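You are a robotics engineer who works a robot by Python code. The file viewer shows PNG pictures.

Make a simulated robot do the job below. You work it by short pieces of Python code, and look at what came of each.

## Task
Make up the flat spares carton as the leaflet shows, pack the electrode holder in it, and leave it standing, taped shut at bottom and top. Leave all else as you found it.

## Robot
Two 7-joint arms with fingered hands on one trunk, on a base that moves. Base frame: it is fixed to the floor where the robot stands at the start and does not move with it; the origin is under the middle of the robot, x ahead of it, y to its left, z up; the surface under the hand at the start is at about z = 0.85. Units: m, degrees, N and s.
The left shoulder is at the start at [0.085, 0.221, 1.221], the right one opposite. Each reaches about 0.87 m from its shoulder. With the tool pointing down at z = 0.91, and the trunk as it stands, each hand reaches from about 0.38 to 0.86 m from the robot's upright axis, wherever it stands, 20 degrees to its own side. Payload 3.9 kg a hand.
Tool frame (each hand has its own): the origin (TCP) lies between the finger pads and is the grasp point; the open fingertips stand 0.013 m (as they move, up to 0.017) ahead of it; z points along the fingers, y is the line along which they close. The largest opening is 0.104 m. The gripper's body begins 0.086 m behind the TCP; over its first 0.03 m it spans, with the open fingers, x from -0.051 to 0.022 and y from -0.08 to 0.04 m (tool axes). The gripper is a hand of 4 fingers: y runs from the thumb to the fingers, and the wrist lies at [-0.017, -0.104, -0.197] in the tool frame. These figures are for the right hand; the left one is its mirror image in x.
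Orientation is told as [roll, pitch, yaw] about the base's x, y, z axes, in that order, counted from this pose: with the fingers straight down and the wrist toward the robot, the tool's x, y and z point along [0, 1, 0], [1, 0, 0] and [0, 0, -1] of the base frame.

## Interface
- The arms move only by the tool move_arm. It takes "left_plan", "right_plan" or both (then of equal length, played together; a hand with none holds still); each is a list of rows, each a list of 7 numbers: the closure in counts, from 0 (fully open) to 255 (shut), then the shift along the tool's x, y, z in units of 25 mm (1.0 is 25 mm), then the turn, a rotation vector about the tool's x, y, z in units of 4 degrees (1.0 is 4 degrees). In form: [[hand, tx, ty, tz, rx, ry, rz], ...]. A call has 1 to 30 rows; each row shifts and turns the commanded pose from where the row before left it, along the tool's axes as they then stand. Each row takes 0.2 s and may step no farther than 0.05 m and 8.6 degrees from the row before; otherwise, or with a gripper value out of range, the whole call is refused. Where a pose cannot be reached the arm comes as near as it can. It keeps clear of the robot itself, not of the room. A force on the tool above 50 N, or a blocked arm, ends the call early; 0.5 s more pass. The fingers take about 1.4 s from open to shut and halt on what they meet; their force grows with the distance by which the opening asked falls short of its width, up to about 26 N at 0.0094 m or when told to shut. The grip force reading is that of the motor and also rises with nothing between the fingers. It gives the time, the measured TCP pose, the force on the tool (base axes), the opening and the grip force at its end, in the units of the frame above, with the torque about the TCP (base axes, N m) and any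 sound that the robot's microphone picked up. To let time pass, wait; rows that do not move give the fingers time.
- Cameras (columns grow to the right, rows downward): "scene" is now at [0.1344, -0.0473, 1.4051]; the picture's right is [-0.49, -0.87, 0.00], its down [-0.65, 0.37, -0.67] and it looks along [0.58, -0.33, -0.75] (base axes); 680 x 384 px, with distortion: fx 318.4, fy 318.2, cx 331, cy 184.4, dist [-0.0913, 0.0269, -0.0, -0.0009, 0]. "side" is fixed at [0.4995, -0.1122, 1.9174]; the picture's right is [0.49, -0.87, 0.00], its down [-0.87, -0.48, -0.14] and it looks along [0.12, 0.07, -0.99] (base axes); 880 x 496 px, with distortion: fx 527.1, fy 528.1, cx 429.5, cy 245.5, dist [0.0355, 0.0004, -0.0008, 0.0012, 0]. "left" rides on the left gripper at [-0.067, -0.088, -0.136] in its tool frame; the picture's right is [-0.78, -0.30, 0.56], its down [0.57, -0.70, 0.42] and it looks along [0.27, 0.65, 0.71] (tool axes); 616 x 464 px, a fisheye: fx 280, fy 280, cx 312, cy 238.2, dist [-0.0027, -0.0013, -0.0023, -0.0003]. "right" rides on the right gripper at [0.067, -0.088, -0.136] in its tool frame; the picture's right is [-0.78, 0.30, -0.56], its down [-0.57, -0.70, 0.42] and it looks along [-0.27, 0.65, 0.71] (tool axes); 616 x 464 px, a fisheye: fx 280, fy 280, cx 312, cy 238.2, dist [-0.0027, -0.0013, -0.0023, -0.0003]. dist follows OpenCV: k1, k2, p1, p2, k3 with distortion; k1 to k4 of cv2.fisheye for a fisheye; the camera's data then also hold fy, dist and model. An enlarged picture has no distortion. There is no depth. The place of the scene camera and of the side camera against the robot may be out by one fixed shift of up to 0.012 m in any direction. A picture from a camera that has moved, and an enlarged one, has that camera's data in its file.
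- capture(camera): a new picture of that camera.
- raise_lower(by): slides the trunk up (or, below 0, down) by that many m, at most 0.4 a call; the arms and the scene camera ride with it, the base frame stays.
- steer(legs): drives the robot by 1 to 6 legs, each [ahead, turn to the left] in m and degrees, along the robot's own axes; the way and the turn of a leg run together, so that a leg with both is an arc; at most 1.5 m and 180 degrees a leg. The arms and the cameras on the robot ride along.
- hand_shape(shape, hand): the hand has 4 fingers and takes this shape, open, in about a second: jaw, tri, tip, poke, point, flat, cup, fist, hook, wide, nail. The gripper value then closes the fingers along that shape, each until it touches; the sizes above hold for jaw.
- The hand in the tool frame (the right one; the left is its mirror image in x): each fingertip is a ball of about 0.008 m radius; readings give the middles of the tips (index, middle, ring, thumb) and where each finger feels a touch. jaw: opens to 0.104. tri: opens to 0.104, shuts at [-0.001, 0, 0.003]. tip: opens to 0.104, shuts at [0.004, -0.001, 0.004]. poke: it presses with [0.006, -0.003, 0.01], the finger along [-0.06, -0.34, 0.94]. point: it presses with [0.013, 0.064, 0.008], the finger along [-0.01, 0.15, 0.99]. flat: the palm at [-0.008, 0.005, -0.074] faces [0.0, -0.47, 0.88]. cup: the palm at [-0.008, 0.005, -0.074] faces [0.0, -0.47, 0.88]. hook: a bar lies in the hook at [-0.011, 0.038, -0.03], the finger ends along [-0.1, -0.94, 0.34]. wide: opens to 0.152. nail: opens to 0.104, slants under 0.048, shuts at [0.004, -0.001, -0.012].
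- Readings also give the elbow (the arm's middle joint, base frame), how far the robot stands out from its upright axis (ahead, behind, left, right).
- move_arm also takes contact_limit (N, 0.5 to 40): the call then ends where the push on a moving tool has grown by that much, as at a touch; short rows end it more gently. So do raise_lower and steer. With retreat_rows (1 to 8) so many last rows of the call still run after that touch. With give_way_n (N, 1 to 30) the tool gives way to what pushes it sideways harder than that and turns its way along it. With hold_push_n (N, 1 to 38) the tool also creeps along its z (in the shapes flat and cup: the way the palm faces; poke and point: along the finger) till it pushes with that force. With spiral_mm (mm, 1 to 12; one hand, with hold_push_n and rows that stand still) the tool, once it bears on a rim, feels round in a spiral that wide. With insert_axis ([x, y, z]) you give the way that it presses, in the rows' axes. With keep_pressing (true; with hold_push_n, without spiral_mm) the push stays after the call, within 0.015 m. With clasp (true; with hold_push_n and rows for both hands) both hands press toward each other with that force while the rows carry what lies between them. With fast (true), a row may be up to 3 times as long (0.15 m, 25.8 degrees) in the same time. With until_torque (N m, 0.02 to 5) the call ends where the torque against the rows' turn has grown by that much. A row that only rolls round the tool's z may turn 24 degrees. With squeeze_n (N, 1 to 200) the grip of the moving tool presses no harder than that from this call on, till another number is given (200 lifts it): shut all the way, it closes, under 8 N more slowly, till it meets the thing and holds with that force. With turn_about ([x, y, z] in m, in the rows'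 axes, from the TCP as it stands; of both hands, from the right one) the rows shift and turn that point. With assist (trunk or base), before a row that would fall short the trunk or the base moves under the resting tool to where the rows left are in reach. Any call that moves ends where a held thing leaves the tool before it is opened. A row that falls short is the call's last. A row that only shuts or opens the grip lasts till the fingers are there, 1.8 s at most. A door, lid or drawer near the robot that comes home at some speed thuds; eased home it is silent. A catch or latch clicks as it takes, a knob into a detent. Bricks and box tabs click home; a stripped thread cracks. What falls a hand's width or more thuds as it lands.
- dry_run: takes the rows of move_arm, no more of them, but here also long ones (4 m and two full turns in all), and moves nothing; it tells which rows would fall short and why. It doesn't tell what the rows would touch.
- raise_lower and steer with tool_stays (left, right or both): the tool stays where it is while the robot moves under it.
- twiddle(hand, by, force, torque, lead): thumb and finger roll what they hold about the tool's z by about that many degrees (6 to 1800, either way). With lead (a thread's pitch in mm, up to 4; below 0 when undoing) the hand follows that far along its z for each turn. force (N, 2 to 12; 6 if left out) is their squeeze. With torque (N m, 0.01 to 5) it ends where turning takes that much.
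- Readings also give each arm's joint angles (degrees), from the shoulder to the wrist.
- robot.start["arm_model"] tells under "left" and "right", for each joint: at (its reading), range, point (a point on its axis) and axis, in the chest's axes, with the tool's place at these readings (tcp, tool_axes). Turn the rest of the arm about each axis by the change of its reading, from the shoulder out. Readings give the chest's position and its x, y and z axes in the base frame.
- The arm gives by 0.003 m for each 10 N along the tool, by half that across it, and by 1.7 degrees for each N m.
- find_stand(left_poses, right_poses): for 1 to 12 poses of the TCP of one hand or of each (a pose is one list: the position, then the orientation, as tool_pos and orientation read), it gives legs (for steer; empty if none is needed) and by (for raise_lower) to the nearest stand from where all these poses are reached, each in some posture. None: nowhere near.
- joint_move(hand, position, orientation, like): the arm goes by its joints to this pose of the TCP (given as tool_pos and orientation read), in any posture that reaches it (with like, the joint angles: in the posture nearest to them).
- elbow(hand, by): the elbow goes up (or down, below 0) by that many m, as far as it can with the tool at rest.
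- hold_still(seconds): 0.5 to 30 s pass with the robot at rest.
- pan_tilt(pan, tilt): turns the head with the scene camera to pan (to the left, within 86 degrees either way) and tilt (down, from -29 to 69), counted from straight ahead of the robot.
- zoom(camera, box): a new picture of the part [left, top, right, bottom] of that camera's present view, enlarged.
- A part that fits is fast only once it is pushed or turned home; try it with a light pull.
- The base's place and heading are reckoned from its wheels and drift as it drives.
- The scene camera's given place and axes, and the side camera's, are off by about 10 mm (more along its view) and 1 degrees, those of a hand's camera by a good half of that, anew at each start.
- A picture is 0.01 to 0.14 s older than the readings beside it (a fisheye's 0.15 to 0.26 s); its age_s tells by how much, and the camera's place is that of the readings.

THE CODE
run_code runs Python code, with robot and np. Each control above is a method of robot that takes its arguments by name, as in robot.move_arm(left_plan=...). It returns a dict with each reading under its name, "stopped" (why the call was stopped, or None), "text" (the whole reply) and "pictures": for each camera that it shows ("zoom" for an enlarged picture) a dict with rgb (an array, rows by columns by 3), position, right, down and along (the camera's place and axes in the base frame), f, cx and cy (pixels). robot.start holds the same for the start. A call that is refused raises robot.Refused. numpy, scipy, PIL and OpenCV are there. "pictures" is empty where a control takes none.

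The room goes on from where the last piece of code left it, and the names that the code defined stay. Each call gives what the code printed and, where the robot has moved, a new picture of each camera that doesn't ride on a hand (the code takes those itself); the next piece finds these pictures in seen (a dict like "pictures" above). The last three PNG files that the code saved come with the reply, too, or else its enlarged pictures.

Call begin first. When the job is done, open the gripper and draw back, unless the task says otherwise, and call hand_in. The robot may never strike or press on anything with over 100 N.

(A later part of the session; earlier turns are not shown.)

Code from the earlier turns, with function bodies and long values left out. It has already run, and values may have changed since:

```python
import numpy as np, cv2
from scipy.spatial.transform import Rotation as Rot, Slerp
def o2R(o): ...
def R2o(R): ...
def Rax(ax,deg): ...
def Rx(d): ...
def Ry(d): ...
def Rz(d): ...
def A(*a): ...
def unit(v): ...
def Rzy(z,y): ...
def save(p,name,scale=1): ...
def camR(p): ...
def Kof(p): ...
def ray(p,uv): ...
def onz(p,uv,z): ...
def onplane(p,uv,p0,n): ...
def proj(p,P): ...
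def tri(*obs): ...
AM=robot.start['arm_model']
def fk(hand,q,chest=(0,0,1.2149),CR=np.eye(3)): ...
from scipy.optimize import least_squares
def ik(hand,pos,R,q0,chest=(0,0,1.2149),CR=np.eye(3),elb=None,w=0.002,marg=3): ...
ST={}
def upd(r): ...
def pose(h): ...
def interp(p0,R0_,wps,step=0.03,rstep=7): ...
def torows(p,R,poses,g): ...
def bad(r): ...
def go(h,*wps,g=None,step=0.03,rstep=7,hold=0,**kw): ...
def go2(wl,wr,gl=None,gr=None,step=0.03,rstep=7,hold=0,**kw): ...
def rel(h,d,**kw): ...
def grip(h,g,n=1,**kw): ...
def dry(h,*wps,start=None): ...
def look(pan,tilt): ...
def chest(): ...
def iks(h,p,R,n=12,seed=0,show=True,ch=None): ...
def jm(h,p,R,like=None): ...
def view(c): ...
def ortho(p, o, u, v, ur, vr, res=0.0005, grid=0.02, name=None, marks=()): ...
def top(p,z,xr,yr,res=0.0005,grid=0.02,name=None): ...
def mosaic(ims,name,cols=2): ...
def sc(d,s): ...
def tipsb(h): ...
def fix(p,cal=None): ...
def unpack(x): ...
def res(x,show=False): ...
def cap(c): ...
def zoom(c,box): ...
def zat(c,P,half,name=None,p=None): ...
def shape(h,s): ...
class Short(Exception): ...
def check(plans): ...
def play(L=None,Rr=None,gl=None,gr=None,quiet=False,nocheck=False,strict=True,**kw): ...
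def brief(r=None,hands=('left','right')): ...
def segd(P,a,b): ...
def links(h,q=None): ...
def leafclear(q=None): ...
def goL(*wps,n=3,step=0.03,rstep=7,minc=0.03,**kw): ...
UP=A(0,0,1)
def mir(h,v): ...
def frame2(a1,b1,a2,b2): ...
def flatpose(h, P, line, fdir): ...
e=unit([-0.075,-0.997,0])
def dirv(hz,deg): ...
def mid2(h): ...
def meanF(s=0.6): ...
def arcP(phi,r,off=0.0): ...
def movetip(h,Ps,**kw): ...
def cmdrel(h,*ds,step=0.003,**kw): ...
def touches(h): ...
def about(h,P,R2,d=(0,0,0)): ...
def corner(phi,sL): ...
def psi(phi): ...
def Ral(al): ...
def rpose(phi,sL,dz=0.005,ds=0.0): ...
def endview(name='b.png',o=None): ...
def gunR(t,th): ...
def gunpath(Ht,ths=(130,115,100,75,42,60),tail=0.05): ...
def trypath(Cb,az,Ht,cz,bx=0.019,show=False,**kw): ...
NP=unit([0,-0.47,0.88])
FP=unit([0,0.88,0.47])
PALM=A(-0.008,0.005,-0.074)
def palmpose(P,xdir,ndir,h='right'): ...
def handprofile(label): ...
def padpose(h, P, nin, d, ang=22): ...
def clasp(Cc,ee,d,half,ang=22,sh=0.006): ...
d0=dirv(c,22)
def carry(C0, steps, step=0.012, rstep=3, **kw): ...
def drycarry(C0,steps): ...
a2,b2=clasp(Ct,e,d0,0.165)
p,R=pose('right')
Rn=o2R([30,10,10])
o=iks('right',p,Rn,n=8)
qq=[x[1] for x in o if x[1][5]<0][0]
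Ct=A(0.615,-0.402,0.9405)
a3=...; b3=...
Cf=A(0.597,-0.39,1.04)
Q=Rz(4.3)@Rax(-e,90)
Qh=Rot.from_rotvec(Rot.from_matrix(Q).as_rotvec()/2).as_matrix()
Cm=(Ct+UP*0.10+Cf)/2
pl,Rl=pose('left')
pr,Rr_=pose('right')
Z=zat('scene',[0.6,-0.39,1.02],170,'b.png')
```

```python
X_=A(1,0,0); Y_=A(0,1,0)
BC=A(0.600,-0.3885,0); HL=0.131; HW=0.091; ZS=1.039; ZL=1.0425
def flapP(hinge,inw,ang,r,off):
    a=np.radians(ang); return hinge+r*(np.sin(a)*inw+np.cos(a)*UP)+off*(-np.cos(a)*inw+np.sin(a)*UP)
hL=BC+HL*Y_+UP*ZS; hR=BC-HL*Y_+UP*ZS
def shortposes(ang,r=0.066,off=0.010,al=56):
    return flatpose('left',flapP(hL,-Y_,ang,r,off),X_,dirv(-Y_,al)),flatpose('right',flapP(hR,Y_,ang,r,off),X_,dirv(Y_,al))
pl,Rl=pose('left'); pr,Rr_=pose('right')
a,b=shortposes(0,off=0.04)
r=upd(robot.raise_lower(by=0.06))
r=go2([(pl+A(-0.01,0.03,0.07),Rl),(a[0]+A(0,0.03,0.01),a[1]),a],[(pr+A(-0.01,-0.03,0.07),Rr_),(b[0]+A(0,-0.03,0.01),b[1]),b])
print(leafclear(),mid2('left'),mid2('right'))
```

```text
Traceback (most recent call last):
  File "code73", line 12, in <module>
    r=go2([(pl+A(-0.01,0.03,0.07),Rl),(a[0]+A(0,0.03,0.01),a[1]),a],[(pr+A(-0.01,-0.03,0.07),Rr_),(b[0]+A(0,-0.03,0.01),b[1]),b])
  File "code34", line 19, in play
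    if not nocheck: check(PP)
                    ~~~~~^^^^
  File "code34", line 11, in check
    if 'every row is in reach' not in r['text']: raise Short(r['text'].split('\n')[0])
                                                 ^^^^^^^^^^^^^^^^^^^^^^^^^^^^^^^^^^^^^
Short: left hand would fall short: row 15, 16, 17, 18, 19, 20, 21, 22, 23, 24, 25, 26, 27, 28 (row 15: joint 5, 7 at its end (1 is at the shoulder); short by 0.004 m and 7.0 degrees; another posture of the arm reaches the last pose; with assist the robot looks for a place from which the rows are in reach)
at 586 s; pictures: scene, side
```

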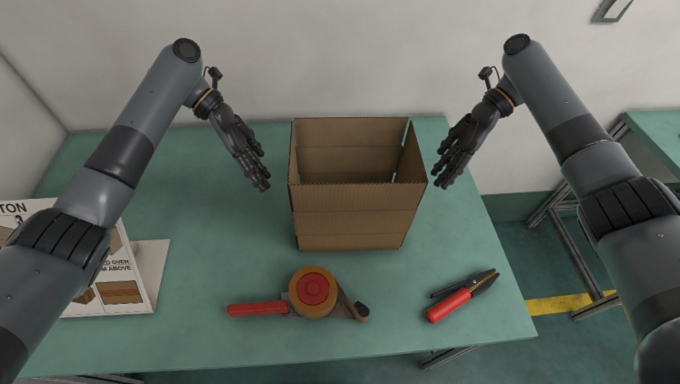

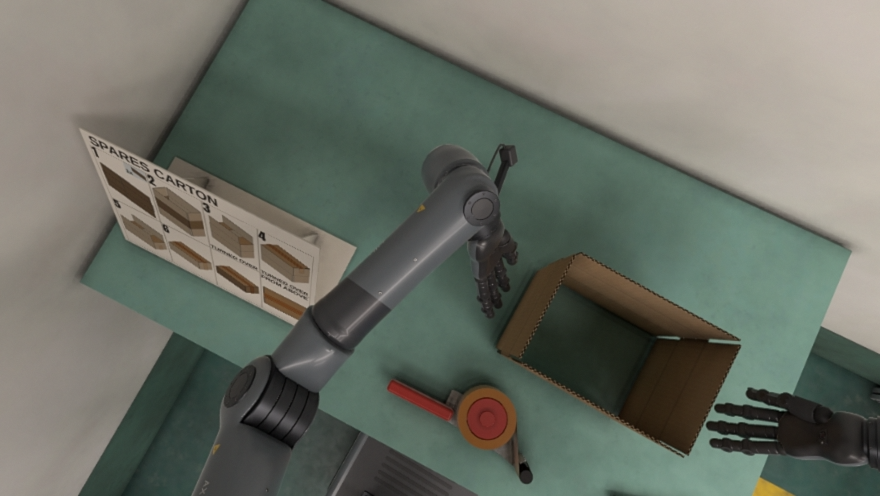

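```python
def shortposes(ang,r=0.066,off=0.010,sl=28,dx=-0.008):
    d=dirv(X_,80)
    return padpose('left',flapP(hL,-Y_,ang,r,off)+dx*X_,-Y_,d,sl),padpose('right',flapP(hR,Y_,ang,r,off)+dx*X_,Y_,d,sl)
a,b=shortposes(0,off=0.035)
r=go2([a],[b]); print(leafclear())
W=[shortposes(an) for an in range(0,91,10)]
r=go2([w[0] for w in W],[w[1] for w in W],step=0.008,contact_limit=8); meanF()
zat('scene',[0.6,-0.39,1.02],170,'a.png')
W=[shortposes(an) for an in (100,110,120)]
r=go2([w[0] for w in W],[w[1] for w in W],step=0.006,contact_limit=8); meanF()
zat('scene',[0.6,-0.39,1.02],170,'b.png')
W=[shortposes(an) for an in (100,80,60)]
r=go2([w[0] for w in W],[w[1] for w in W],step=0.008); meanF(1)
zat('scene',[0.6,-0.39,1.02],170,'c.png')
```

```text
t=587.8 stopped=None
 left p=[0.5832, -0.2413, 1.2125] o=[-89.8, 79.8, 0.6] F=[-0.1, 0.4, -0.7] T=[-0.01, 0.01, 0.03] gap=0.0001 gf=0.1 q=[21.2, 28.9, -9.3, 107.6, 79.3, -84.8, 120.7] elb=[0.2226, 0.0388, 1.2003]
 right p=[0.5835, -0.5368, 1.2109] o=[89.9, 80.0, 0.0] F=[0.0, 0.6, 0.1] T=[0.0, 0.01, -0.01] gap=0.0 gf=0.1 q=[18.1, 48.8, -1.9, 96.6, 101.0, -87.0, 105.2] elb=[0.202, -0.7441, 1.2542]
[np.float64(0.22), np.float64(0.13), np.float64(0.169), np.float64(0.242)]
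t=593.5 stopped=None
 left p=[0.5847, -0.3439, 1.1552] o=[-88.2, 80.1, 1.6] F=[-0.3, -1.3, 2.6] T=[-0.05, 0.03, 0.0] gap=0.0001 gf=0.1 q=[23.5, 20.3, -22.4, 101.2, 68.6, -75.0, 121.8] elb=[0.2345, -0.0078, 1.1811]
 right p=[0.5849, -0.4326, 1.1556] o=[89.4, 79.8, -0.6] F=[-0.5, -0.9, 3.5] T=[-0.16, 0.02, 0.04] gap=0.0 gf=0.1 q=[18.6, 40.6, -13.7, 100.5, 90.5, -76.3, 109.5] elb=[0.2093, -0.7068, 1.2222]
  | left_touch: [-, [0.0163, 0.1117, -0.0166], -, -]
  | right_touch: [-, [-0.0156, 0.1145, -0.0182], -, -]
meanF L [-0.47, -0.39, 2.58] R [-0.05, -0.03, 2.7] touch [None, [0.0161, 0.114, -0.0184], None, None] [None, [-0.0161, 0.1149, -0.0186], None, None]
t=596.1 stopped=None
 left p=[0.5838, -0.3367, 1.1182] o=[-88.9, 80.0, 0.9] F=[0.0, -0.4, 4.3] T=[0.01, -0.08, 0.0] gap=0.0001 gf=0.0 q=[21.7, 19.8, -23.1, 97.5, 68.7, -72.4, 116.8] elb=[0.2271, -0.0096, 1.1765]
 right p=[0.5845, -0.4396, 1.1209] o=[89.4, 79.9, -1.0] F=[-0.1, 0.4, 4.2] T=[-0.04, 0.0, -0.04] gap=0.0 gf=0.1 q=[17.4, 39.1, -14.8, 96.6, 89.6, -74.6, 105.1] elb=[0.2011, -0.7061, 1.2154]
  | left_touch: [-, [0.016, 0.1119, -0.0221], -, -]
  | right_touch: [-, [-0.0163, 0.11, -0.0248], -, -]
meanF L [0.26, -0.2, 3.77] R [-0.38, 0.52, 3.55] touch [None, [0.0159, 0.112, -0.0233], None, None] [None, [-0.0162, 0.1151, -0.0192], None, None]
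t=599.2 stopped=None
 left p=[0.5854, -0.3255, 1.1838] o=[-88.3, 80.3, 1.7] F=[0.2, 0.2, 0.6] T=[0.02, -0.01, -0.03] gap=0.0001 gf=0.0 q=[24.1, 22.0, -19.5, 104.5, 70.5, -78.4, 124.1] elb=[0.2363, -0.0021, 1.1874]
 right p=[0.5835, -0.4505, 1.1823] o=[87.6, 80.4, -2.4] F=[0.2, 0.0, -0.5] T=[-0.03, 0.06, -0.02] gap=0.0 gf=0.2 q=[19.2, 43.0, -10.7, 102.0, 93.1, -79.4, 111.7] elb=[0.2079, -0.7189, 1.2347]
meanF L [-0.23, -0.02, 0.04] R [-0.06, 0.03, -0.15] touch None None
at 600 s; pictures: scene, side, a.png, b.png, c.png
```

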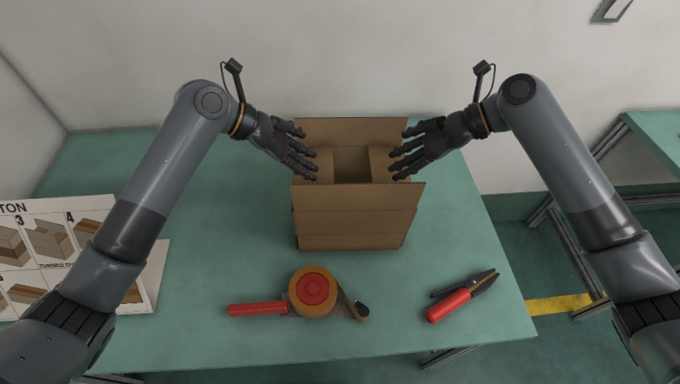

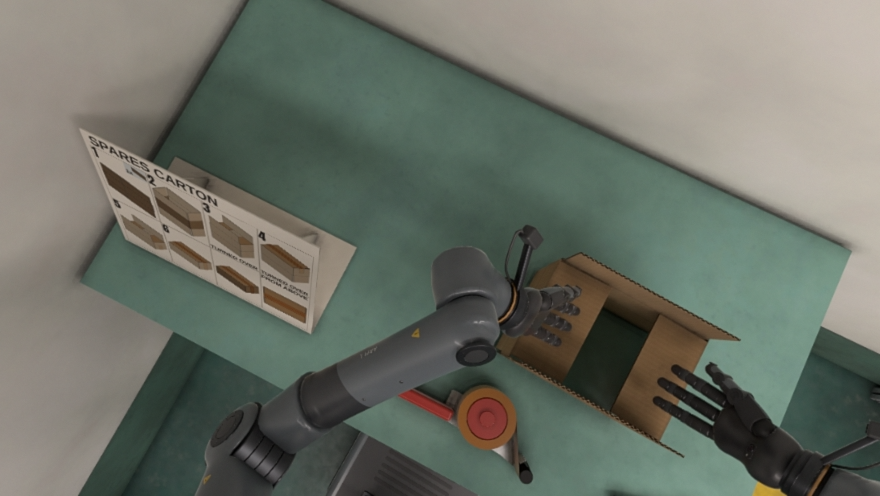

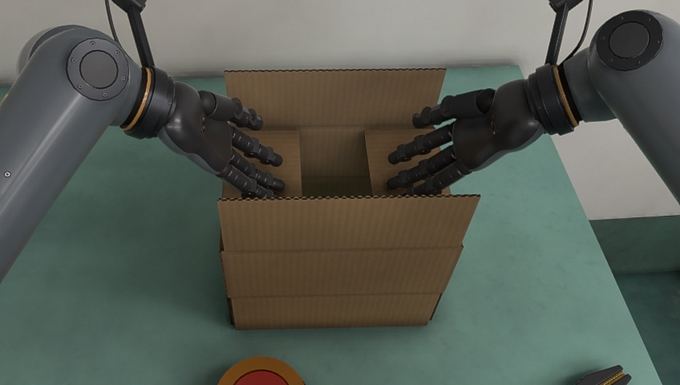

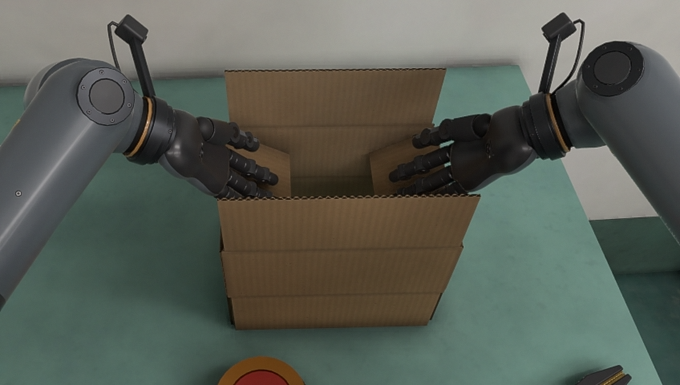

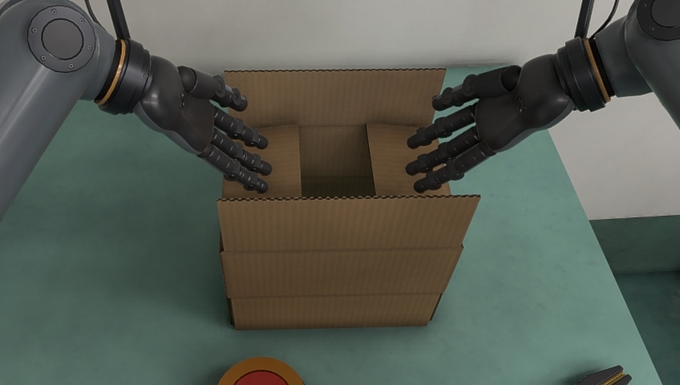

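```python
pl,Rl=pose('left'); pr,Rr_=pose('right')
r=go2([(pl+A(0,0.10,0.08),Rl),(A(0.58,-0.12,1.25),o2R([-40,30,10]))],[(pr+A(0,-0.10,0.08),Rr_),(A(0.56,-0.70,1.22),o2R([40,20,10]))])
shape('left','wide'); shape('right','hook')
def gunview(name='a.png'):
    Z=zat('side',[0.38,-0.27,0.88],130); i1=top(Z,0.905,(0.29,0.48),(-0.45,-0.08),0.0004,0.02)
    Z=zat('scene',[0.38,-0.27,0.88],95); i2=top(Z,0.905,(0.29,0.48),(-0.45,-0.08),0.0004,0.02); mosaic([i1,i2],name,1)
gunview()
```

```text
t=604.6 stopped=None
 left p=[0.5794, -0.1181, 1.2493] o=[-40.3, 29.9, 10.1] F=[-0.6, -0.4, 0.2] T=[-0.01, -0.03, -0.01] gap=0.0001 gf=0.0 q=[26.2, 47.1, -6.8, 112.2, 72.9, -90.7, 70.1] elb=[0.2339, 0.1088, 1.2647]
 right p=[0.5601, -0.6999, 1.2201] o=[39.9, 19.8, 9.5] F=[-0.1, -0.1, 0.2] T=[0.02, 0.02, -0.03] gap=0.0 gf=0.0 q=[20.1, 58.3, 6.3, 87.9, 91.4, -93.1, 19.4] elb=[0.1986, -0.774, 1.301]
at 607 s; pictures: scene, side, a.png
```

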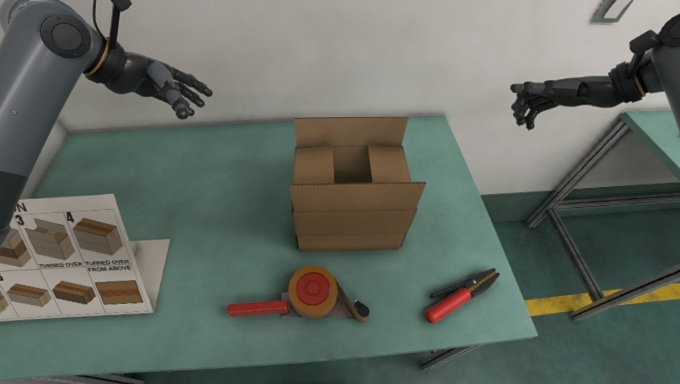

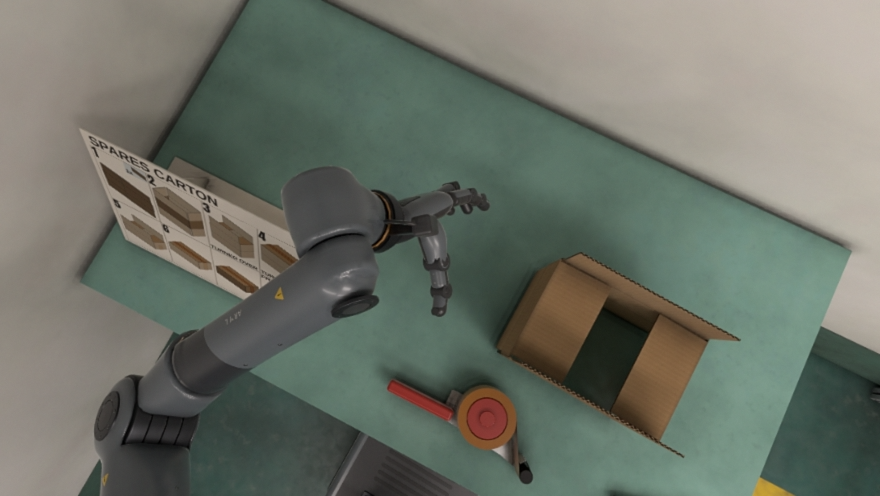

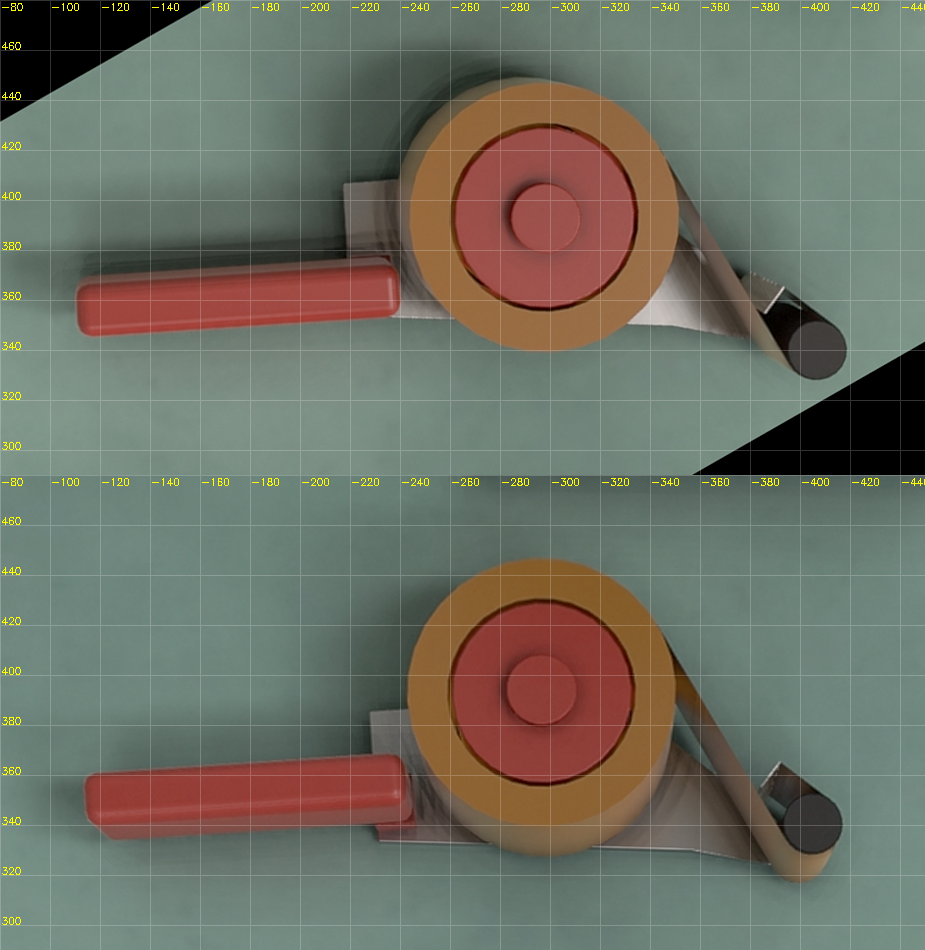

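```python
GH=unit([-0.06,0.998,0]); GV=A(GH[1],-GH[0],0); RG=np.array([GH,GV,np.cross(GH,GV)]).T
ROLLC=A(0.393,-0.297,0.878); GR=A(0.340,-0.4055,0.878); print(RG.T@(ROLLC-GR))
PLG=ROLLC-0.008*GH+UP*0.001
r=goL((A(0.46,-0.13,1.10),o2R([0,0,5])),(A(0.395,-0.17,1.0),RG),(PLG+UP*0.075,RG),g=35)
print(ST['left_fingertips'])
r=go('left',(PLG+UP*0.05,RG),quiet=True)
r=go('left',(PLG,RG),step=0.005,contact_limit=4)
r=grip('left',255,squeeze_n=200); print(ST['left_fingertips'])
pL,RL=pose('left'); GinL=(RL.T@(GR-pL),RL.T@RG)
V0=cap('left')
r=rel('left',UP*0.03,step=0.005); r=meanF(1.5); print(r['left_torque'])
V1=cap('left'); mosaic([V0,V1],'a.png')
```

```text
[0.1051 0.0594 0.    ]
t=613.5 stopped=None
 left p=[0.3949, -0.3064, 0.9538] o=[0.2, 0.0, 3.3] F=[0.8, -0.6, -1.0] T=[0.01, 0.01, -0.01] gap=0.1511 gf=0.1 q=[6.1, 25.7, -69.4, 110.2, -22.2, -79.6, 79.4] elb=[0.1296, 0.011, 1.1551]
clear [np.float64(0.284), np.float64(0.278), np.float64(0.315), np.float64(0.418)]
[[-0.0161, 0.0822, -0.0148], [0.011, 0.0848, -0.0142], [0.0368, 0.0837, -0.0175], [0.0002, -0.0842, -0.0144]]
t=616.7 stopped=None
 left p=[0.3934, -0.3067, 0.8806] o=[-0.1, 0.2, 3.4] F=[0.2, -0.4, 1.0] T=[0.02, -0.04, -0.02] gap=0.1511 gf=0.0 q=[5.8, 23.8, -71.4, 96.8, -24.9, -69.3, 85.9] elb=[0.1237, 0.003, 1.1528]
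t=618.4 stopped=None
 left p=[0.3942, -0.305, 0.8805] o=[-0.1, 0.2, 3.4] F=[1.2, -1.0, 0.2] T=[-0.01, 0.0, -0.03] gap=0.1286 gf=0.0 q=[5.8, 23.8, -71.3, 96.7, -24.9, -69.3, 85.9] elb=[0.1237, 0.003, 1.1528]
  | left_mean force: [-0.08, 0.03, 0.54]
  | left_touch: [[-0.0094, 0.0495, -0.0243], [0.0107, 0.0529, 0.0044], -, [-0.0024, -0.0512, -0.0243]]
  | right_mean force: [0.05, -0.11, 0.01]
[[-0.0126, 0.0648, 0.0002], [0.0114, 0.0603, 0.0026], [0.0348, 0.0598, 0.0003], [-0.0002, -0.0819, -0.0128]]
t=620.1 stopped=None
 left p=[0.3935, -0.3049, 0.9099] o=[-0.2, 0.2, 3.4] F=[1.2, 1.2, -4.2] T=[-0.06, -0.03, 0.01] gap=0.098 gf=26.6 q=[5.2, 24.8, -70.1, 102.8, -23.9, -73.1, 82.7] elb=[0.1263, 0.0087, 1.152]
  | left_touch: [[-0.0097, 0.0464, -0.0208], [0.0104, 0.0517, 0.004], [0.0307, 0.0472, 0.002], [-0.0021, -0.0541, -0.0117]]
meanF L [-0.01, -0.05, -4.02] R [-0.2, 0.08, -0.1] touch [[-0.0098, 0.0461, -0.0207], [0.0117, 0.0528, 0.0038], [0.0319, 0.0469, 0.0017], [-0.0018, -0.0539, -0.0115]] None
[-0.08, -0.08, 0.0]
at 622 s; pictures: scene, side, a.png
```

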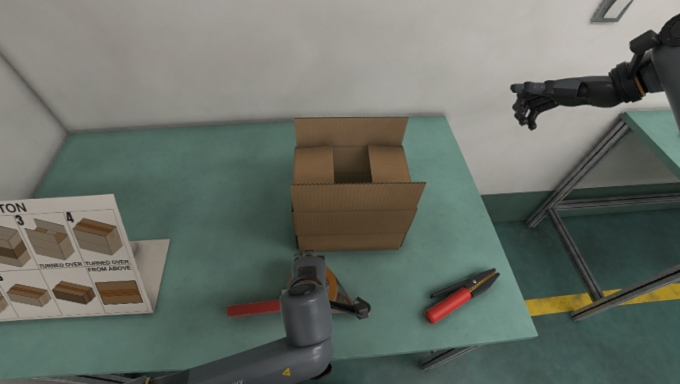

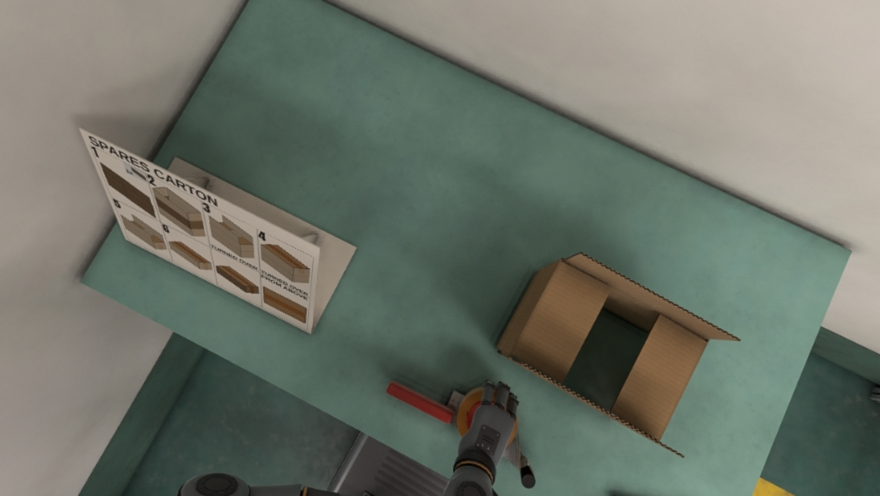

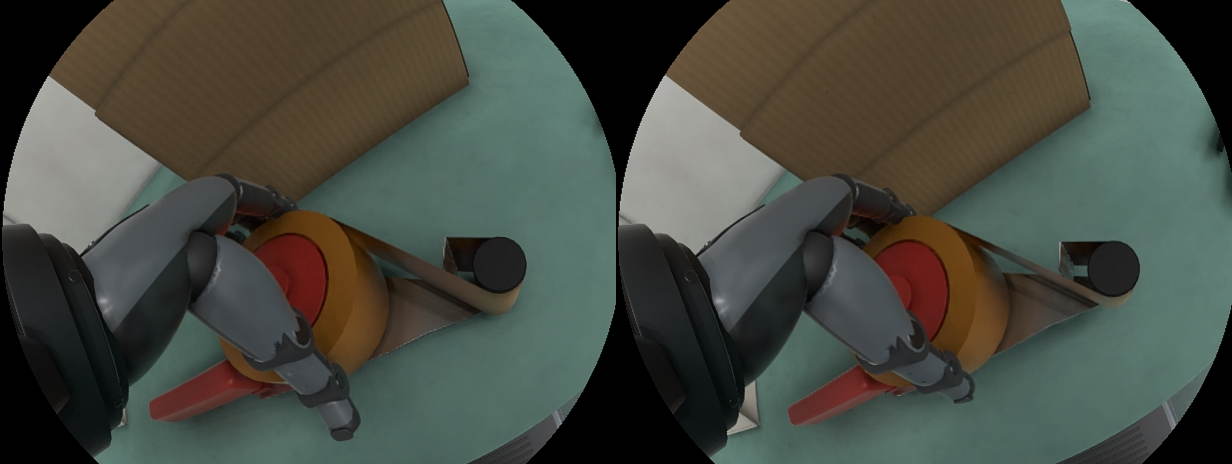

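```python
def gunpose(h,Gin):
    p,R=pose(h); return p+R@Gin[0],R@Gin[1]
def toolfor(Gp,GRm,Gin):
    R=GRm@Gin[1].T; return np.array(Gp,float)-R@Gin[0],R
def gunlines():
    L=[]; t=np.linspace(0,2*np.pi,25)
    for (ch,cv,rr,zs) in((0,0,0.012,(-0.0264,0.024)),(0.105,0.0594,0.0535,(-0.026,0.024)),(0.105,0.0594,0.014,(-0.0296,))):
        for z in zs: L.append(np.c_[ch+rr*np.cos(t),cv+rr*np.sin(t),0*t+z])
    for z in(-0.015,0.015): L.append(np.array([[0.1636,0.0205,z],[0.294,0.021,z],[0.294,0.042,z],[0.1636,0.0415,z],[0.1636,0.0205,z]]))
    L.append(np.array([[0.0117,0.0262,-0.026],[0.0117,0.0262,0.024]])); L.append(np.array([[0.0117,0.0262,-0.026],[0.0205,0.0162,-0.026]]))
    return L
def overlay(p,lines,col=(0,255,255),im=None):
    im=(np.clip(255*(p['rgb']/255.)**0.8,0,255).astype(np.uint8) if im is None else im).copy()
    for l in lines:
        l=np.array(l,float); l=np.concatenate([np.linspace(a,b,6) for a,b in zip(l[:-1],l[1:])])
        if ((l-p['position'])@p['along']).min()<0.01: continue
        cv2.polylines(im,[np.round(proj(p,l)*8).astype(np.int32)],False,col,1,cv2.LINE_AA,3)
    return im
def gunov(p,Gp,GRm): return overlay(p,[Gp+l@GRm.T for l in gunlines()])
hh=A(np.cos(np.radians(15)),np.sin(np.radians(15)),0); vv=A(hh[1],-hh[0],0); RHo=np.array([hh,vv,-UP]).T
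GHo=A(0.41,-0.17,1.04)-RHo@A(0.105,0.0594,0)
T=toolfor(GHo,RHo,GinL)
r=goL((pose('left')[0]+A(-0.01,0.03,0.06),None),(A(0.40,-0.19,1.0),Rz(-20)@pose('left')[1]),T,step=0.02,rstep=4)
upd(robot.hold_still(seconds=0.5))
Gp,GRm=gunpose('left',GinL)
Zs=zat('side',Gp+GRm@A(0.15,0.04,0),150); Zc=zat('scene',Gp+GRm@A(0.15,0.04,0),150); Vl=cap('left')
save(gunov(Zs,Gp,GRm),'a.png'); save(gunov(Zc,Gp,GRm),'b.png'); save(gunov(Vl,Gp,GRm),'c.png')
```

```text
t=630.4 stopped=None
 left p=[0.4025, -0.1728, 1.0425] o=[-0.2, 0.3, -74.7] F=[-0.4, 0.3, -3.8] T=[-0.09, 0.07, 0.0] gap=0.0991 gf=25.9 q=[40.9, 82.0, -77.3, 135.2, 66.6, -29.4, -11.3] elb=[0.2024, 0.1812, 1.3987]
  | left_touch: [[-0.0096, 0.0459, -0.0201], [0.0108, 0.0536, 0.0053], [0.0313, 0.0466, 0.0022], [-0.0014, -0.054, -0.0117]]
clear [np.float64(0.341), np.float64(0.154), np.float64(0.159), np.float64(0.218)]
at 631 s; pictures: scene, side, a.png, b.png, c.png
```

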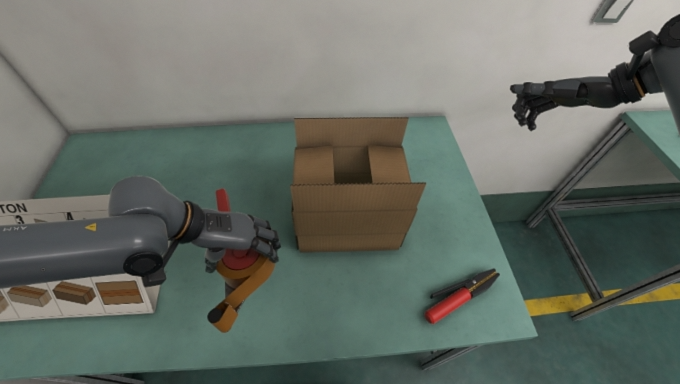

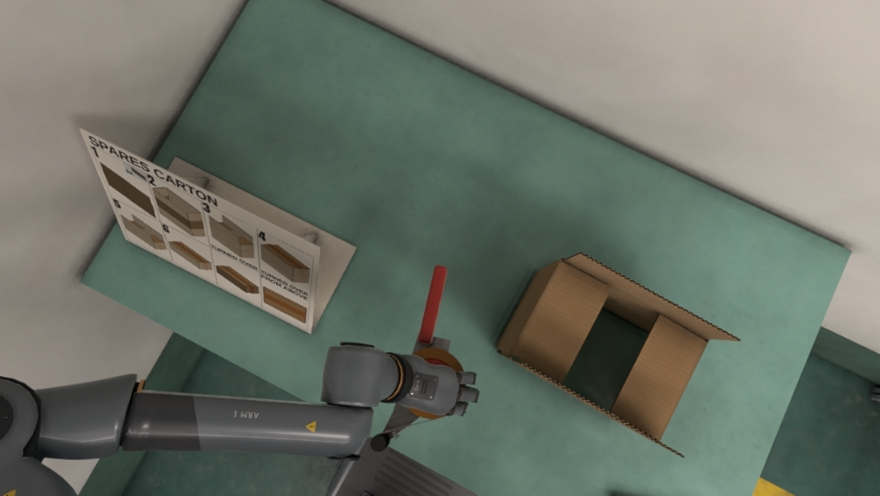

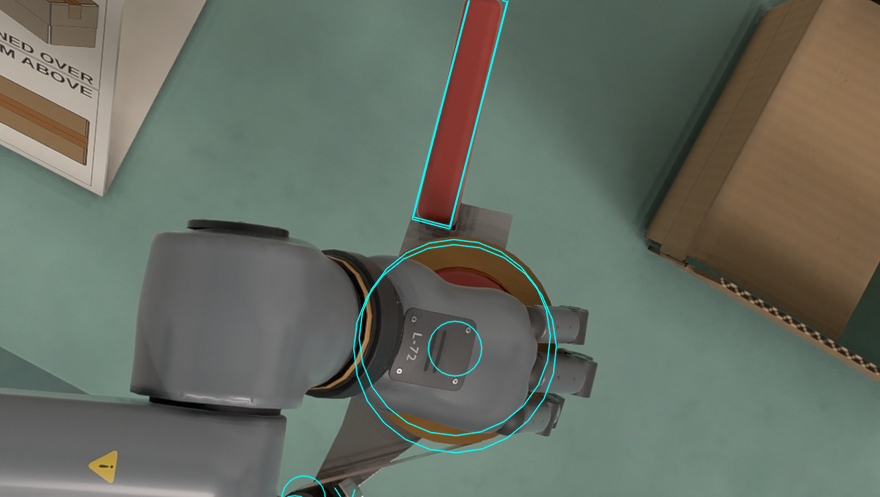

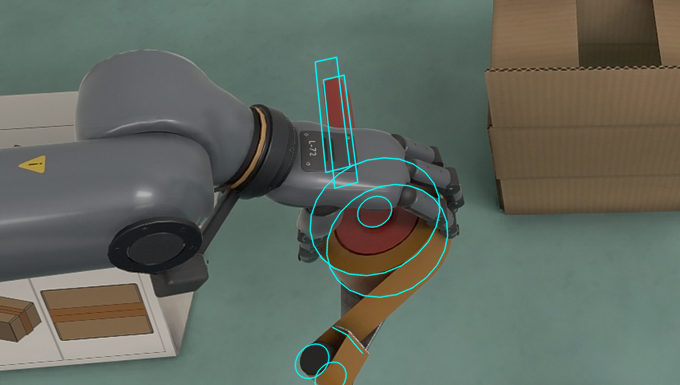

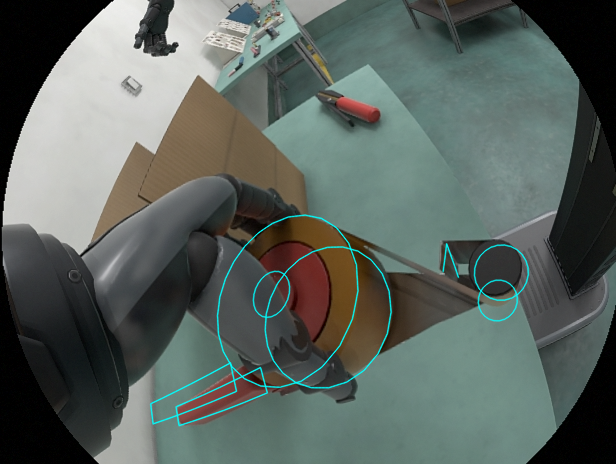

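```python
def gridded(p,sc=1):
    im=np.clip(255*(p['rgb']/255.)**0.7,0,255).astype(np.uint8).copy(); ov=im.copy()
    for x in range(0,im.shape[1],50): cv2.line(ov,(x,0),(x,im.shape[0]),(255,255,255),1); cv2.putText(im,str(x),(x+2,10),0,0.35,(255,255,0),1); cv2.putText(ov,str(x),(x+2,10),0,0.35,(255,255,0),1)
    for y in range(0,im.shape[0],50): cv2.line(ov,(0,y),(im.shape[1],y),(255,255,255),1); cv2.putText(im,str(y),(2,y-2),0,0.35,(255,255,0),1); cv2.putText(ov,str(y),(2,y-2),0,0.35,(255,255,0),1)
    return cv2.addWeighted(im,0.85,ov,0.15,0)
Z1=zoom('side',[300,250,520,470]); Z2=zoom('scene',[170,180,300,340]); Z3=cap('left')
save(gridded(Z1),'a.png'); save(gridded(Z2),'b.png'); save(gridded(Z3),'c.png')
```

```text
at 631 s; pictures: a.png, b.png, c.png
```

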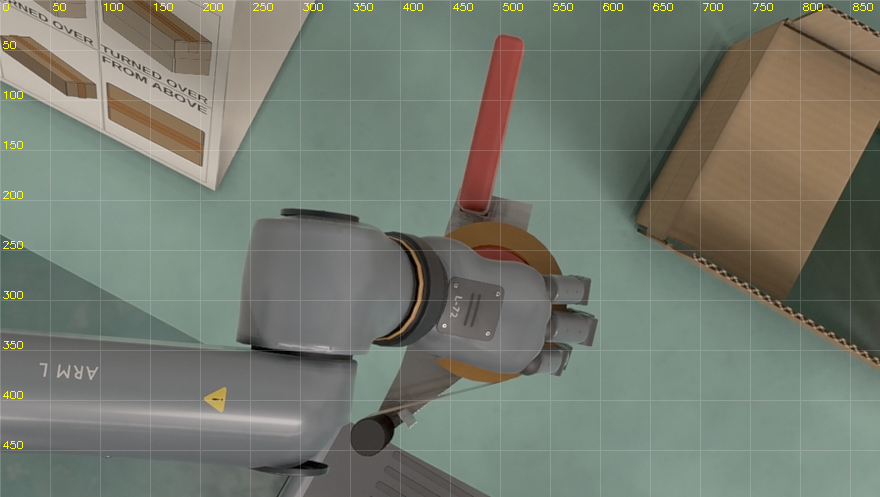

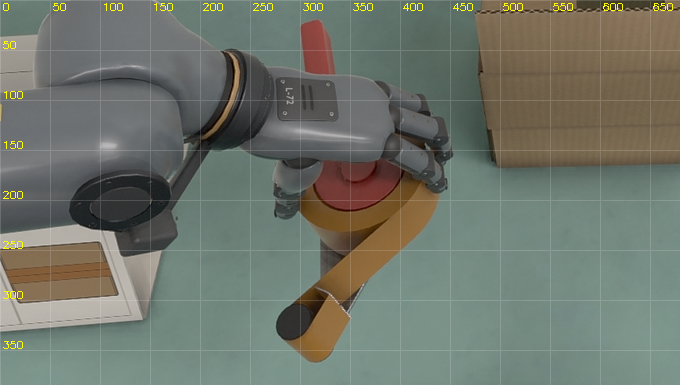

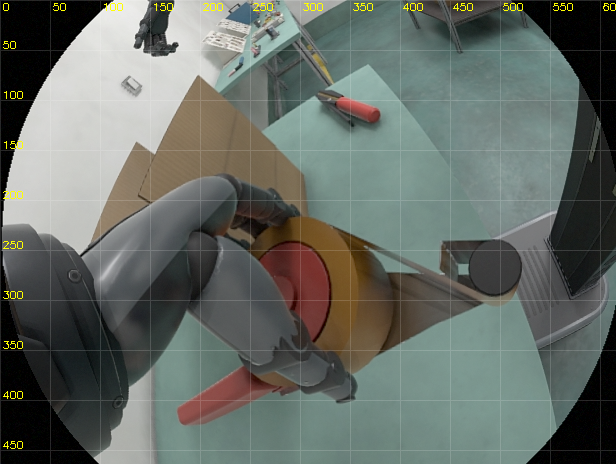

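```python
GPTS=dict(rt=A(0,0,-0.0264),rb=A(0,0,0.024),he=A(0.294,0.0317,-0.015),hf=A(0.1636,0.031,-0.015),pc=A(0.1783,0.0711,0.026),bt=A(0.0117,0.0262,-0.026),bb=A(0.0117,0.0262,0.024),hub=A(0.105,0.0594,-0.0296),hb=A(0.294,0.0317,0.015))
def fitgun(obs,Gp,GRm):
    def f(x):
        R=Rot.from_rotvec(x[3:]).as_matrix()@GRm; e_=[]
        for p,d in obs:
            for k,uv in d.items():
                P=Gp+x[:3]+R@GPTS[k]; dd=ray(p,uv)[0]; w=P-p['position']; e_+=list(w-dd*(w@dd))
        return np.r_[np.array(e_)*1000,x[3:]*2]
    s=least_squares(f,np.zeros(6),loss='soft_l1',x_scale=0.01); print('resid mm',np.linalg.norm(s.fun[:-3].reshape(-1,3),axis=1).round(1),'shift',s.x[:3],'rot(gun axes)',np.degrees(GRm.T@s.x[3:]).round(1))
    return Gp+s.x[:3],Rot.from_rotvec(s.x[3:]).as_matrix()@GRm
def inhand(h,Gp,GRm):
    p,R=pose(h); return R.T@(Gp-p),R.T@GRm
Gp,GRm=fitgun([(Z1,dict(rt=(369,437),he=(508,36),hf=(473,208),pc=(532,204))),(Z2,dict(rt=(294,321),he=(311,21),bt=(331,292),bb=(351,318))),(Z3,dict(rt=(495,266),bt=(441,241),he=(180,415)))],*gunpose('left',GinL))
GinL=inhand('left',Gp,GRm)
mosaic([gunov(Z1,Gp,GRm),gunov(Z2,Gp,GRm),gunov(Z3,Gp,GRm)],'a.png')
def hookpose(Gp,GRm,hc=0.255,fc=0.022,nc=0.0125,tilt=0):
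    h_,v_,z_=GRm.T; R=frame2(A(1,0,0),NP,h_,-v_); R=Rax(R@FP,tilt)@R
    Hc=Gp+GRm@A(hc,0.0315,0); return Hc-R@(PALM+fc*FP+nc*NP),R
hp=hookpose(Gp,GRm); print(hp[0],R2o(hp[1])); o=iks('right',*hp,n=8)
```

```text
resid mm [1.  2.8 2.5 3.3 0.2 0.7 0.1 0.8 1.4 1.3 2.2] shift [ 0.0003 -0.0052 -0.0009] rot(gun axes) [-3.5 -6.5 -1.3]
[ 0.5359 -0.0496  0.9991] [-12.6622  57.8812 -84.2226]
  marg 4 [ 71. -19. -66.  21.  85. -67. 121.] elb [ 0.32 -0.36  1.32]
  marg 4 [ 71. -19. -66.  21.  84. -67. 120.] elb [ 0.32 -0.36  1.32]
  marg 3 [ 70. -20. -63.  21.  81. -67. 120.] elb [ 0.32 -0.36  1.32]
  marg 3 [ 70. -20. -62.  21.  80. -68. 120.] elb [ 0.31 -0.36  1.32]
  marg 3 [ 70. -20. -62.  21.  81. -67. 120.] elb [ 0.31 -0.36  1.32]
at 631 s; pictures: a.png
```

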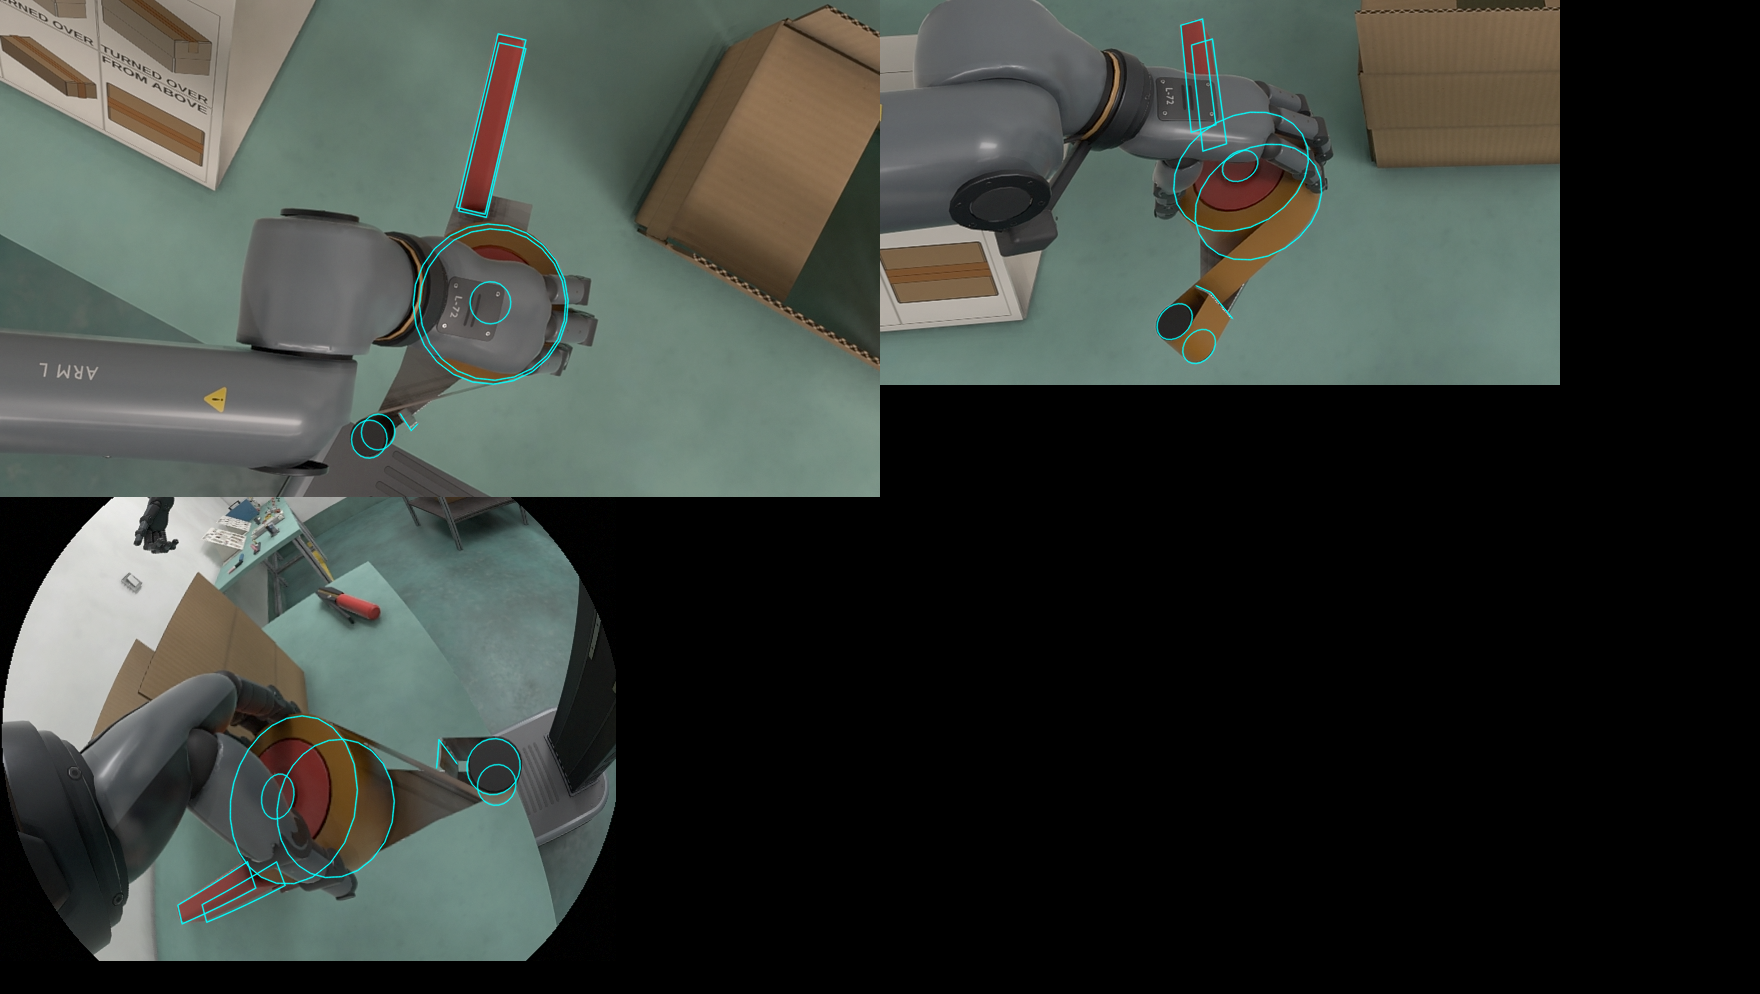

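```python
def boxpts(C,t,z0,z1,hl=0.133,hw=0.093):
    n=np.cross(UP,t); P=[]
    for a in np.linspace(-hl,hl,9):
        for b in np.linspace(-hw,hw,7):
            for z in np.linspace(z0,z1,6): P.append(A(C[0],C[1],z)+a*t+b*n)
    return np.array(P)
BP=boxpts(BC,Y_,0.85,1.133)
def handover(rc,az,tilt,show=True):
    hh=A(np.cos(np.radians(az)),np.sin(np.radians(az)),0); vv=A(hh[1],-hh[0],0); Rg=Rax(hh,tilt)@np.array([hh,vv,-UP]).T
    Gp=A(*rc)-Rg@A(0.105,0.0594,0); TL_=toolfor(Gp,Rg,GinL); hp=hookpose(Gp,Rg)
    ol=iks('left',*TL_,n=3,show=False); o=iks('right',*hp,n=4,show=False)
    if show: print(rc,az,tilt,'w',(-Rg[:,2]).round(2),'L',[round(x[0]) for x in ol[:1]],'R',[(round(x[0]),x[1].round(0),[round(segd(BP,a,b)-r_,3) for a,b,r_ in links('right',x[1])]) for x in o[:1]])
    return Gp,Rg,TL_,hp
for rc,az,tilt in [((0.40,-0.21,1.08),15,10),((0.38,-0.23,1.10),15,15),((0.38,-0.22,1.08),30,15),((0.38,-0.26,1.14),10,15)]: handover(rc,az,tilt)
```

```text
(0.4, -0.21, 1.08) 15 10 w [ 0.04 -0.17  0.98] L [7] R [(3, array([ 34., -20., -20.,  70.,  30., -91., 117.]), [np.float64(0.201), np.float64(0.043), np.float64(0.005), np.float64(0.077)])]
(0.38, -0.23, 1.1) 15 15 w [ 0.07 -0.25  0.97] L [5] R [(28, array([  92.,   24., -119.,   76.,  -10.,   30.,  -93.]), [np.float64(0.259), np.float64(0.062), np.float64(-0.009), np.float64(0.073)])]
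(0.38, -0.22, 1.08) 30 15 w [ 0.13 -0.22  0.97] L [7] R [(3, array([ 34., -20., -23.,  70.,  39., -96., 107.]), [np.float64(0.202), np.float64(0.038), np.float64(0.022), np.float64(0.096)])]
(0.38, -0.26, 1.14) 10 15 w [ 0.04 -0.25  0.97] L [3] R [(34, array([  92.,   36., -113.,   85.,  -23.,   30.,  -81.]), [np.float64(0.286), np.float64(0.102), np.float64(-0.015), np.float64(0.105)])]
at 631 s; pictures: none, as the robot has not moved
```

```python
def handover(rc,az,pitch,tilt,show=True,hc=0.255):
    hh=A(np.cos(np.radians(az)),np.sin(np.radians(az)),0); vv=A(hh[1],-hh[0],0); Rg=Rax(vv,pitch)@Rax(hh,tilt)@np.array([hh,vv,-UP]).T
    Gp=A(*rc)-Rg@A(0.105,0.0594,0); TL_=toolfor(Gp,Rg,GinL); hp=hookpose(Gp,Rg,hc)
    if show:
        ol=iks('left',*TL_,n=3,show=False); o=iks('right',*hp,n=3,show=False)
        print(rc,az,pitch,tilt,'h',Rg[:,0].round(2),'L',[(round(x[0]),x[1].round(0),float(min(leafclear(x[1])))) for x in ol[:1]],'R',[(round(x[0]),x[1].round(0),float(min(round(segd(BP,a,b)-r_,3) for a,b,r_ in links('right',x[1])))) for x in o[:1]])
    return Gp,Rg,TL_,hp
for a_ in [((0.48,-0.24,1.14),10,35,0),((0.50,-0.27,1.2),10,35,0),((0.47,-0.22,1.12),25,40,5),((0.52,-0.27,1.22),25,50,0),((0.46,-0.22,1.12),15,25,5)]: handover(*a_)
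```

```text
(0.48, -0.24, 1.14) 10 35 0 h [0.81 0.14 0.57] L [(3, array([  73.,   74., -109.,  141.,   -5.,  -45.,   36.]), 0.272)] R [(3, array([ 28., -20., -25.,  94.,   4., -84., 111.]), 0.066)]
(0.5, -0.27, 1.2) 10 35 0 h [0.81 0.14 0.57] L [(3, array([ 13.,  27., -41., 141.,  12., -80., -33.]), 0.249)] R [(3, array([ 37., -20., -17.,  96.,   7., -93., 109.]), 0.12)]
(0.47, -0.22, 1.12) 25 40 5 h [0.69 0.32 0.64] L [(10, array([ -9.,  19., -48., 134., -24., -71., -31.]), 0.297)] R [(3, array([ 24., -20., -27.,  97.,  17., -82.,  96.]), 0.072)]
(0.52, -0.27, 1.22) 25 50 0 h [0.58 0.27 0.77] L [(13, array([  7.,  12., -49., 131., -25., -77., -34.]), 0.284)] R [(3, array([ 34., -20., -18., 105.,  14., -89.,  93.]), 0.163)]
(0.46, -0.22, 1.12) 15 25 5 h [0.88 0.23 0.42] L [(3, array([  1.,  31., -40., 141.,  11., -80., -30.]), 0.269)] R [(3, array([ 32., -20., -23.,  86.,  16., -87., 110.]), 0.045)]
at 631 s; pictures: none, as the robot has not moved
```

```python
def ik(hand,pos,R,q0,chest=(0,0,1.2149),CR=np.eye(3),elb=None,w=0.002,marg=2):
    rg=np.array(AM[hand]['range']); lo=rg[:,0]+marg; hi=rg[:,1]-marg; mid=rg.mean(1); hw=(rg[:,1]-rg[:,0])/2
    q0=np.clip(np.array(q0,float),lo+.1,hi-.1)
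    def f(q):
        t,Rt,pts=fk(hand,q,chest,CR)
        e=[(t-pos)*10,Rot.from_matrix(Rt@R.T).as_rotvec()*2,((q-mid)/hw)**3*0.02]
        if elb is not None: e.append((pts[3]-np.array(elb))*0.15)
        return np.concatenate(e)
    s=least_squares(f,q0,bounds=(lo,hi),max_nfev=80,x_scale=30)
    t,Rt,pts=fk(hand,s.x,chest,CR)
    return s.x,np.linalg.norm(t-pos),np.degrees(Rot.from_matrix(Rt@R.T).magnitude()),pts
HO=((0.50,-0.23,1.17),25,40,5)
Gp,Rg,TL_,hp=handover(*HO)
r=goL((pose('left')[0]+A(0.03,0,0.08),None),TL_,step=0.02,rstep=4)
Gp,Rg=gunpose('left',GinL); hp=hookpose(Gp,Rg)
pre=(hp[0]-hp[1]@(0.07*NP-0.02*FP),hp[1])
mid=(A(0.56,-0.5,1.32),o2R([60,10,10]))
dry('right',mid,pre,hp); iks('right',*pre,n=5)
```

```text
(0.5, -0.23, 1.17) 25 40 5 h [0.69 0.32 0.64] L [(11, array([ -1.,  10., -44., 133., -20., -81., -37.]), 0.311)] R [(40, array([ 51.,  17., -46., 100.,  49., -66., 126.]), 0.112)]
t=638.5 stopped=None
 left p=[0.4869, -0.2334, 1.1722] o=[46.6, 7.4, -60.3] F=[0.7, 0.0, -3.6] T=[-0.07, 0.04, 0.01] gap=0.092 gf=25.7 q=[36.8, 53.7, -69.3, 139.7, 1.0, -80.4, 11.9] elb=[0.2565, 0.1121, 1.2897]
  | left_touch: [[-0.0094, 0.0487, 0.0039], [0.0112, 0.0511, 0.0047], [0.0309, 0.0475, 0.0019], [-0.001, -0.0545, -0.0108]]
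clear [np.float64(0.232), np.float64(0.234), np.float64(0.311), np.float64(0.348)]
12 rows: every row is in reach
right fingertips at the last pose, as now bent (base frame): [[0.607, -0.115, 1.259], [0.594, -0.117, 1.241], [0.575, -0.128, 1.233], [0.648, -0.128, 1.283]]
  marg 46 [ 51.  23. -44.  96.  58. -62. 117.] elb [ 0.34 -0.59  1.27]
  marg 46 [ 51.  23. -44.  96.  58. -62. 117.] elb [ 0.34 -0.59  1.27]
  marg 46 [ 51.  23. -44.  96.  58. -62. 117.] elb [ 0.34 -0.59  1.27]
  marg 46 [ 51.  23. -44.  96.  58. -62. 117.] elb [ 0.34 -0.59  1.27]
  marg 46 [ 51.  23. -44.  96.  58. -62. 117.] elb [ 0.34 -0.59  1.27]
at 638 s; pictures: scene, side
```

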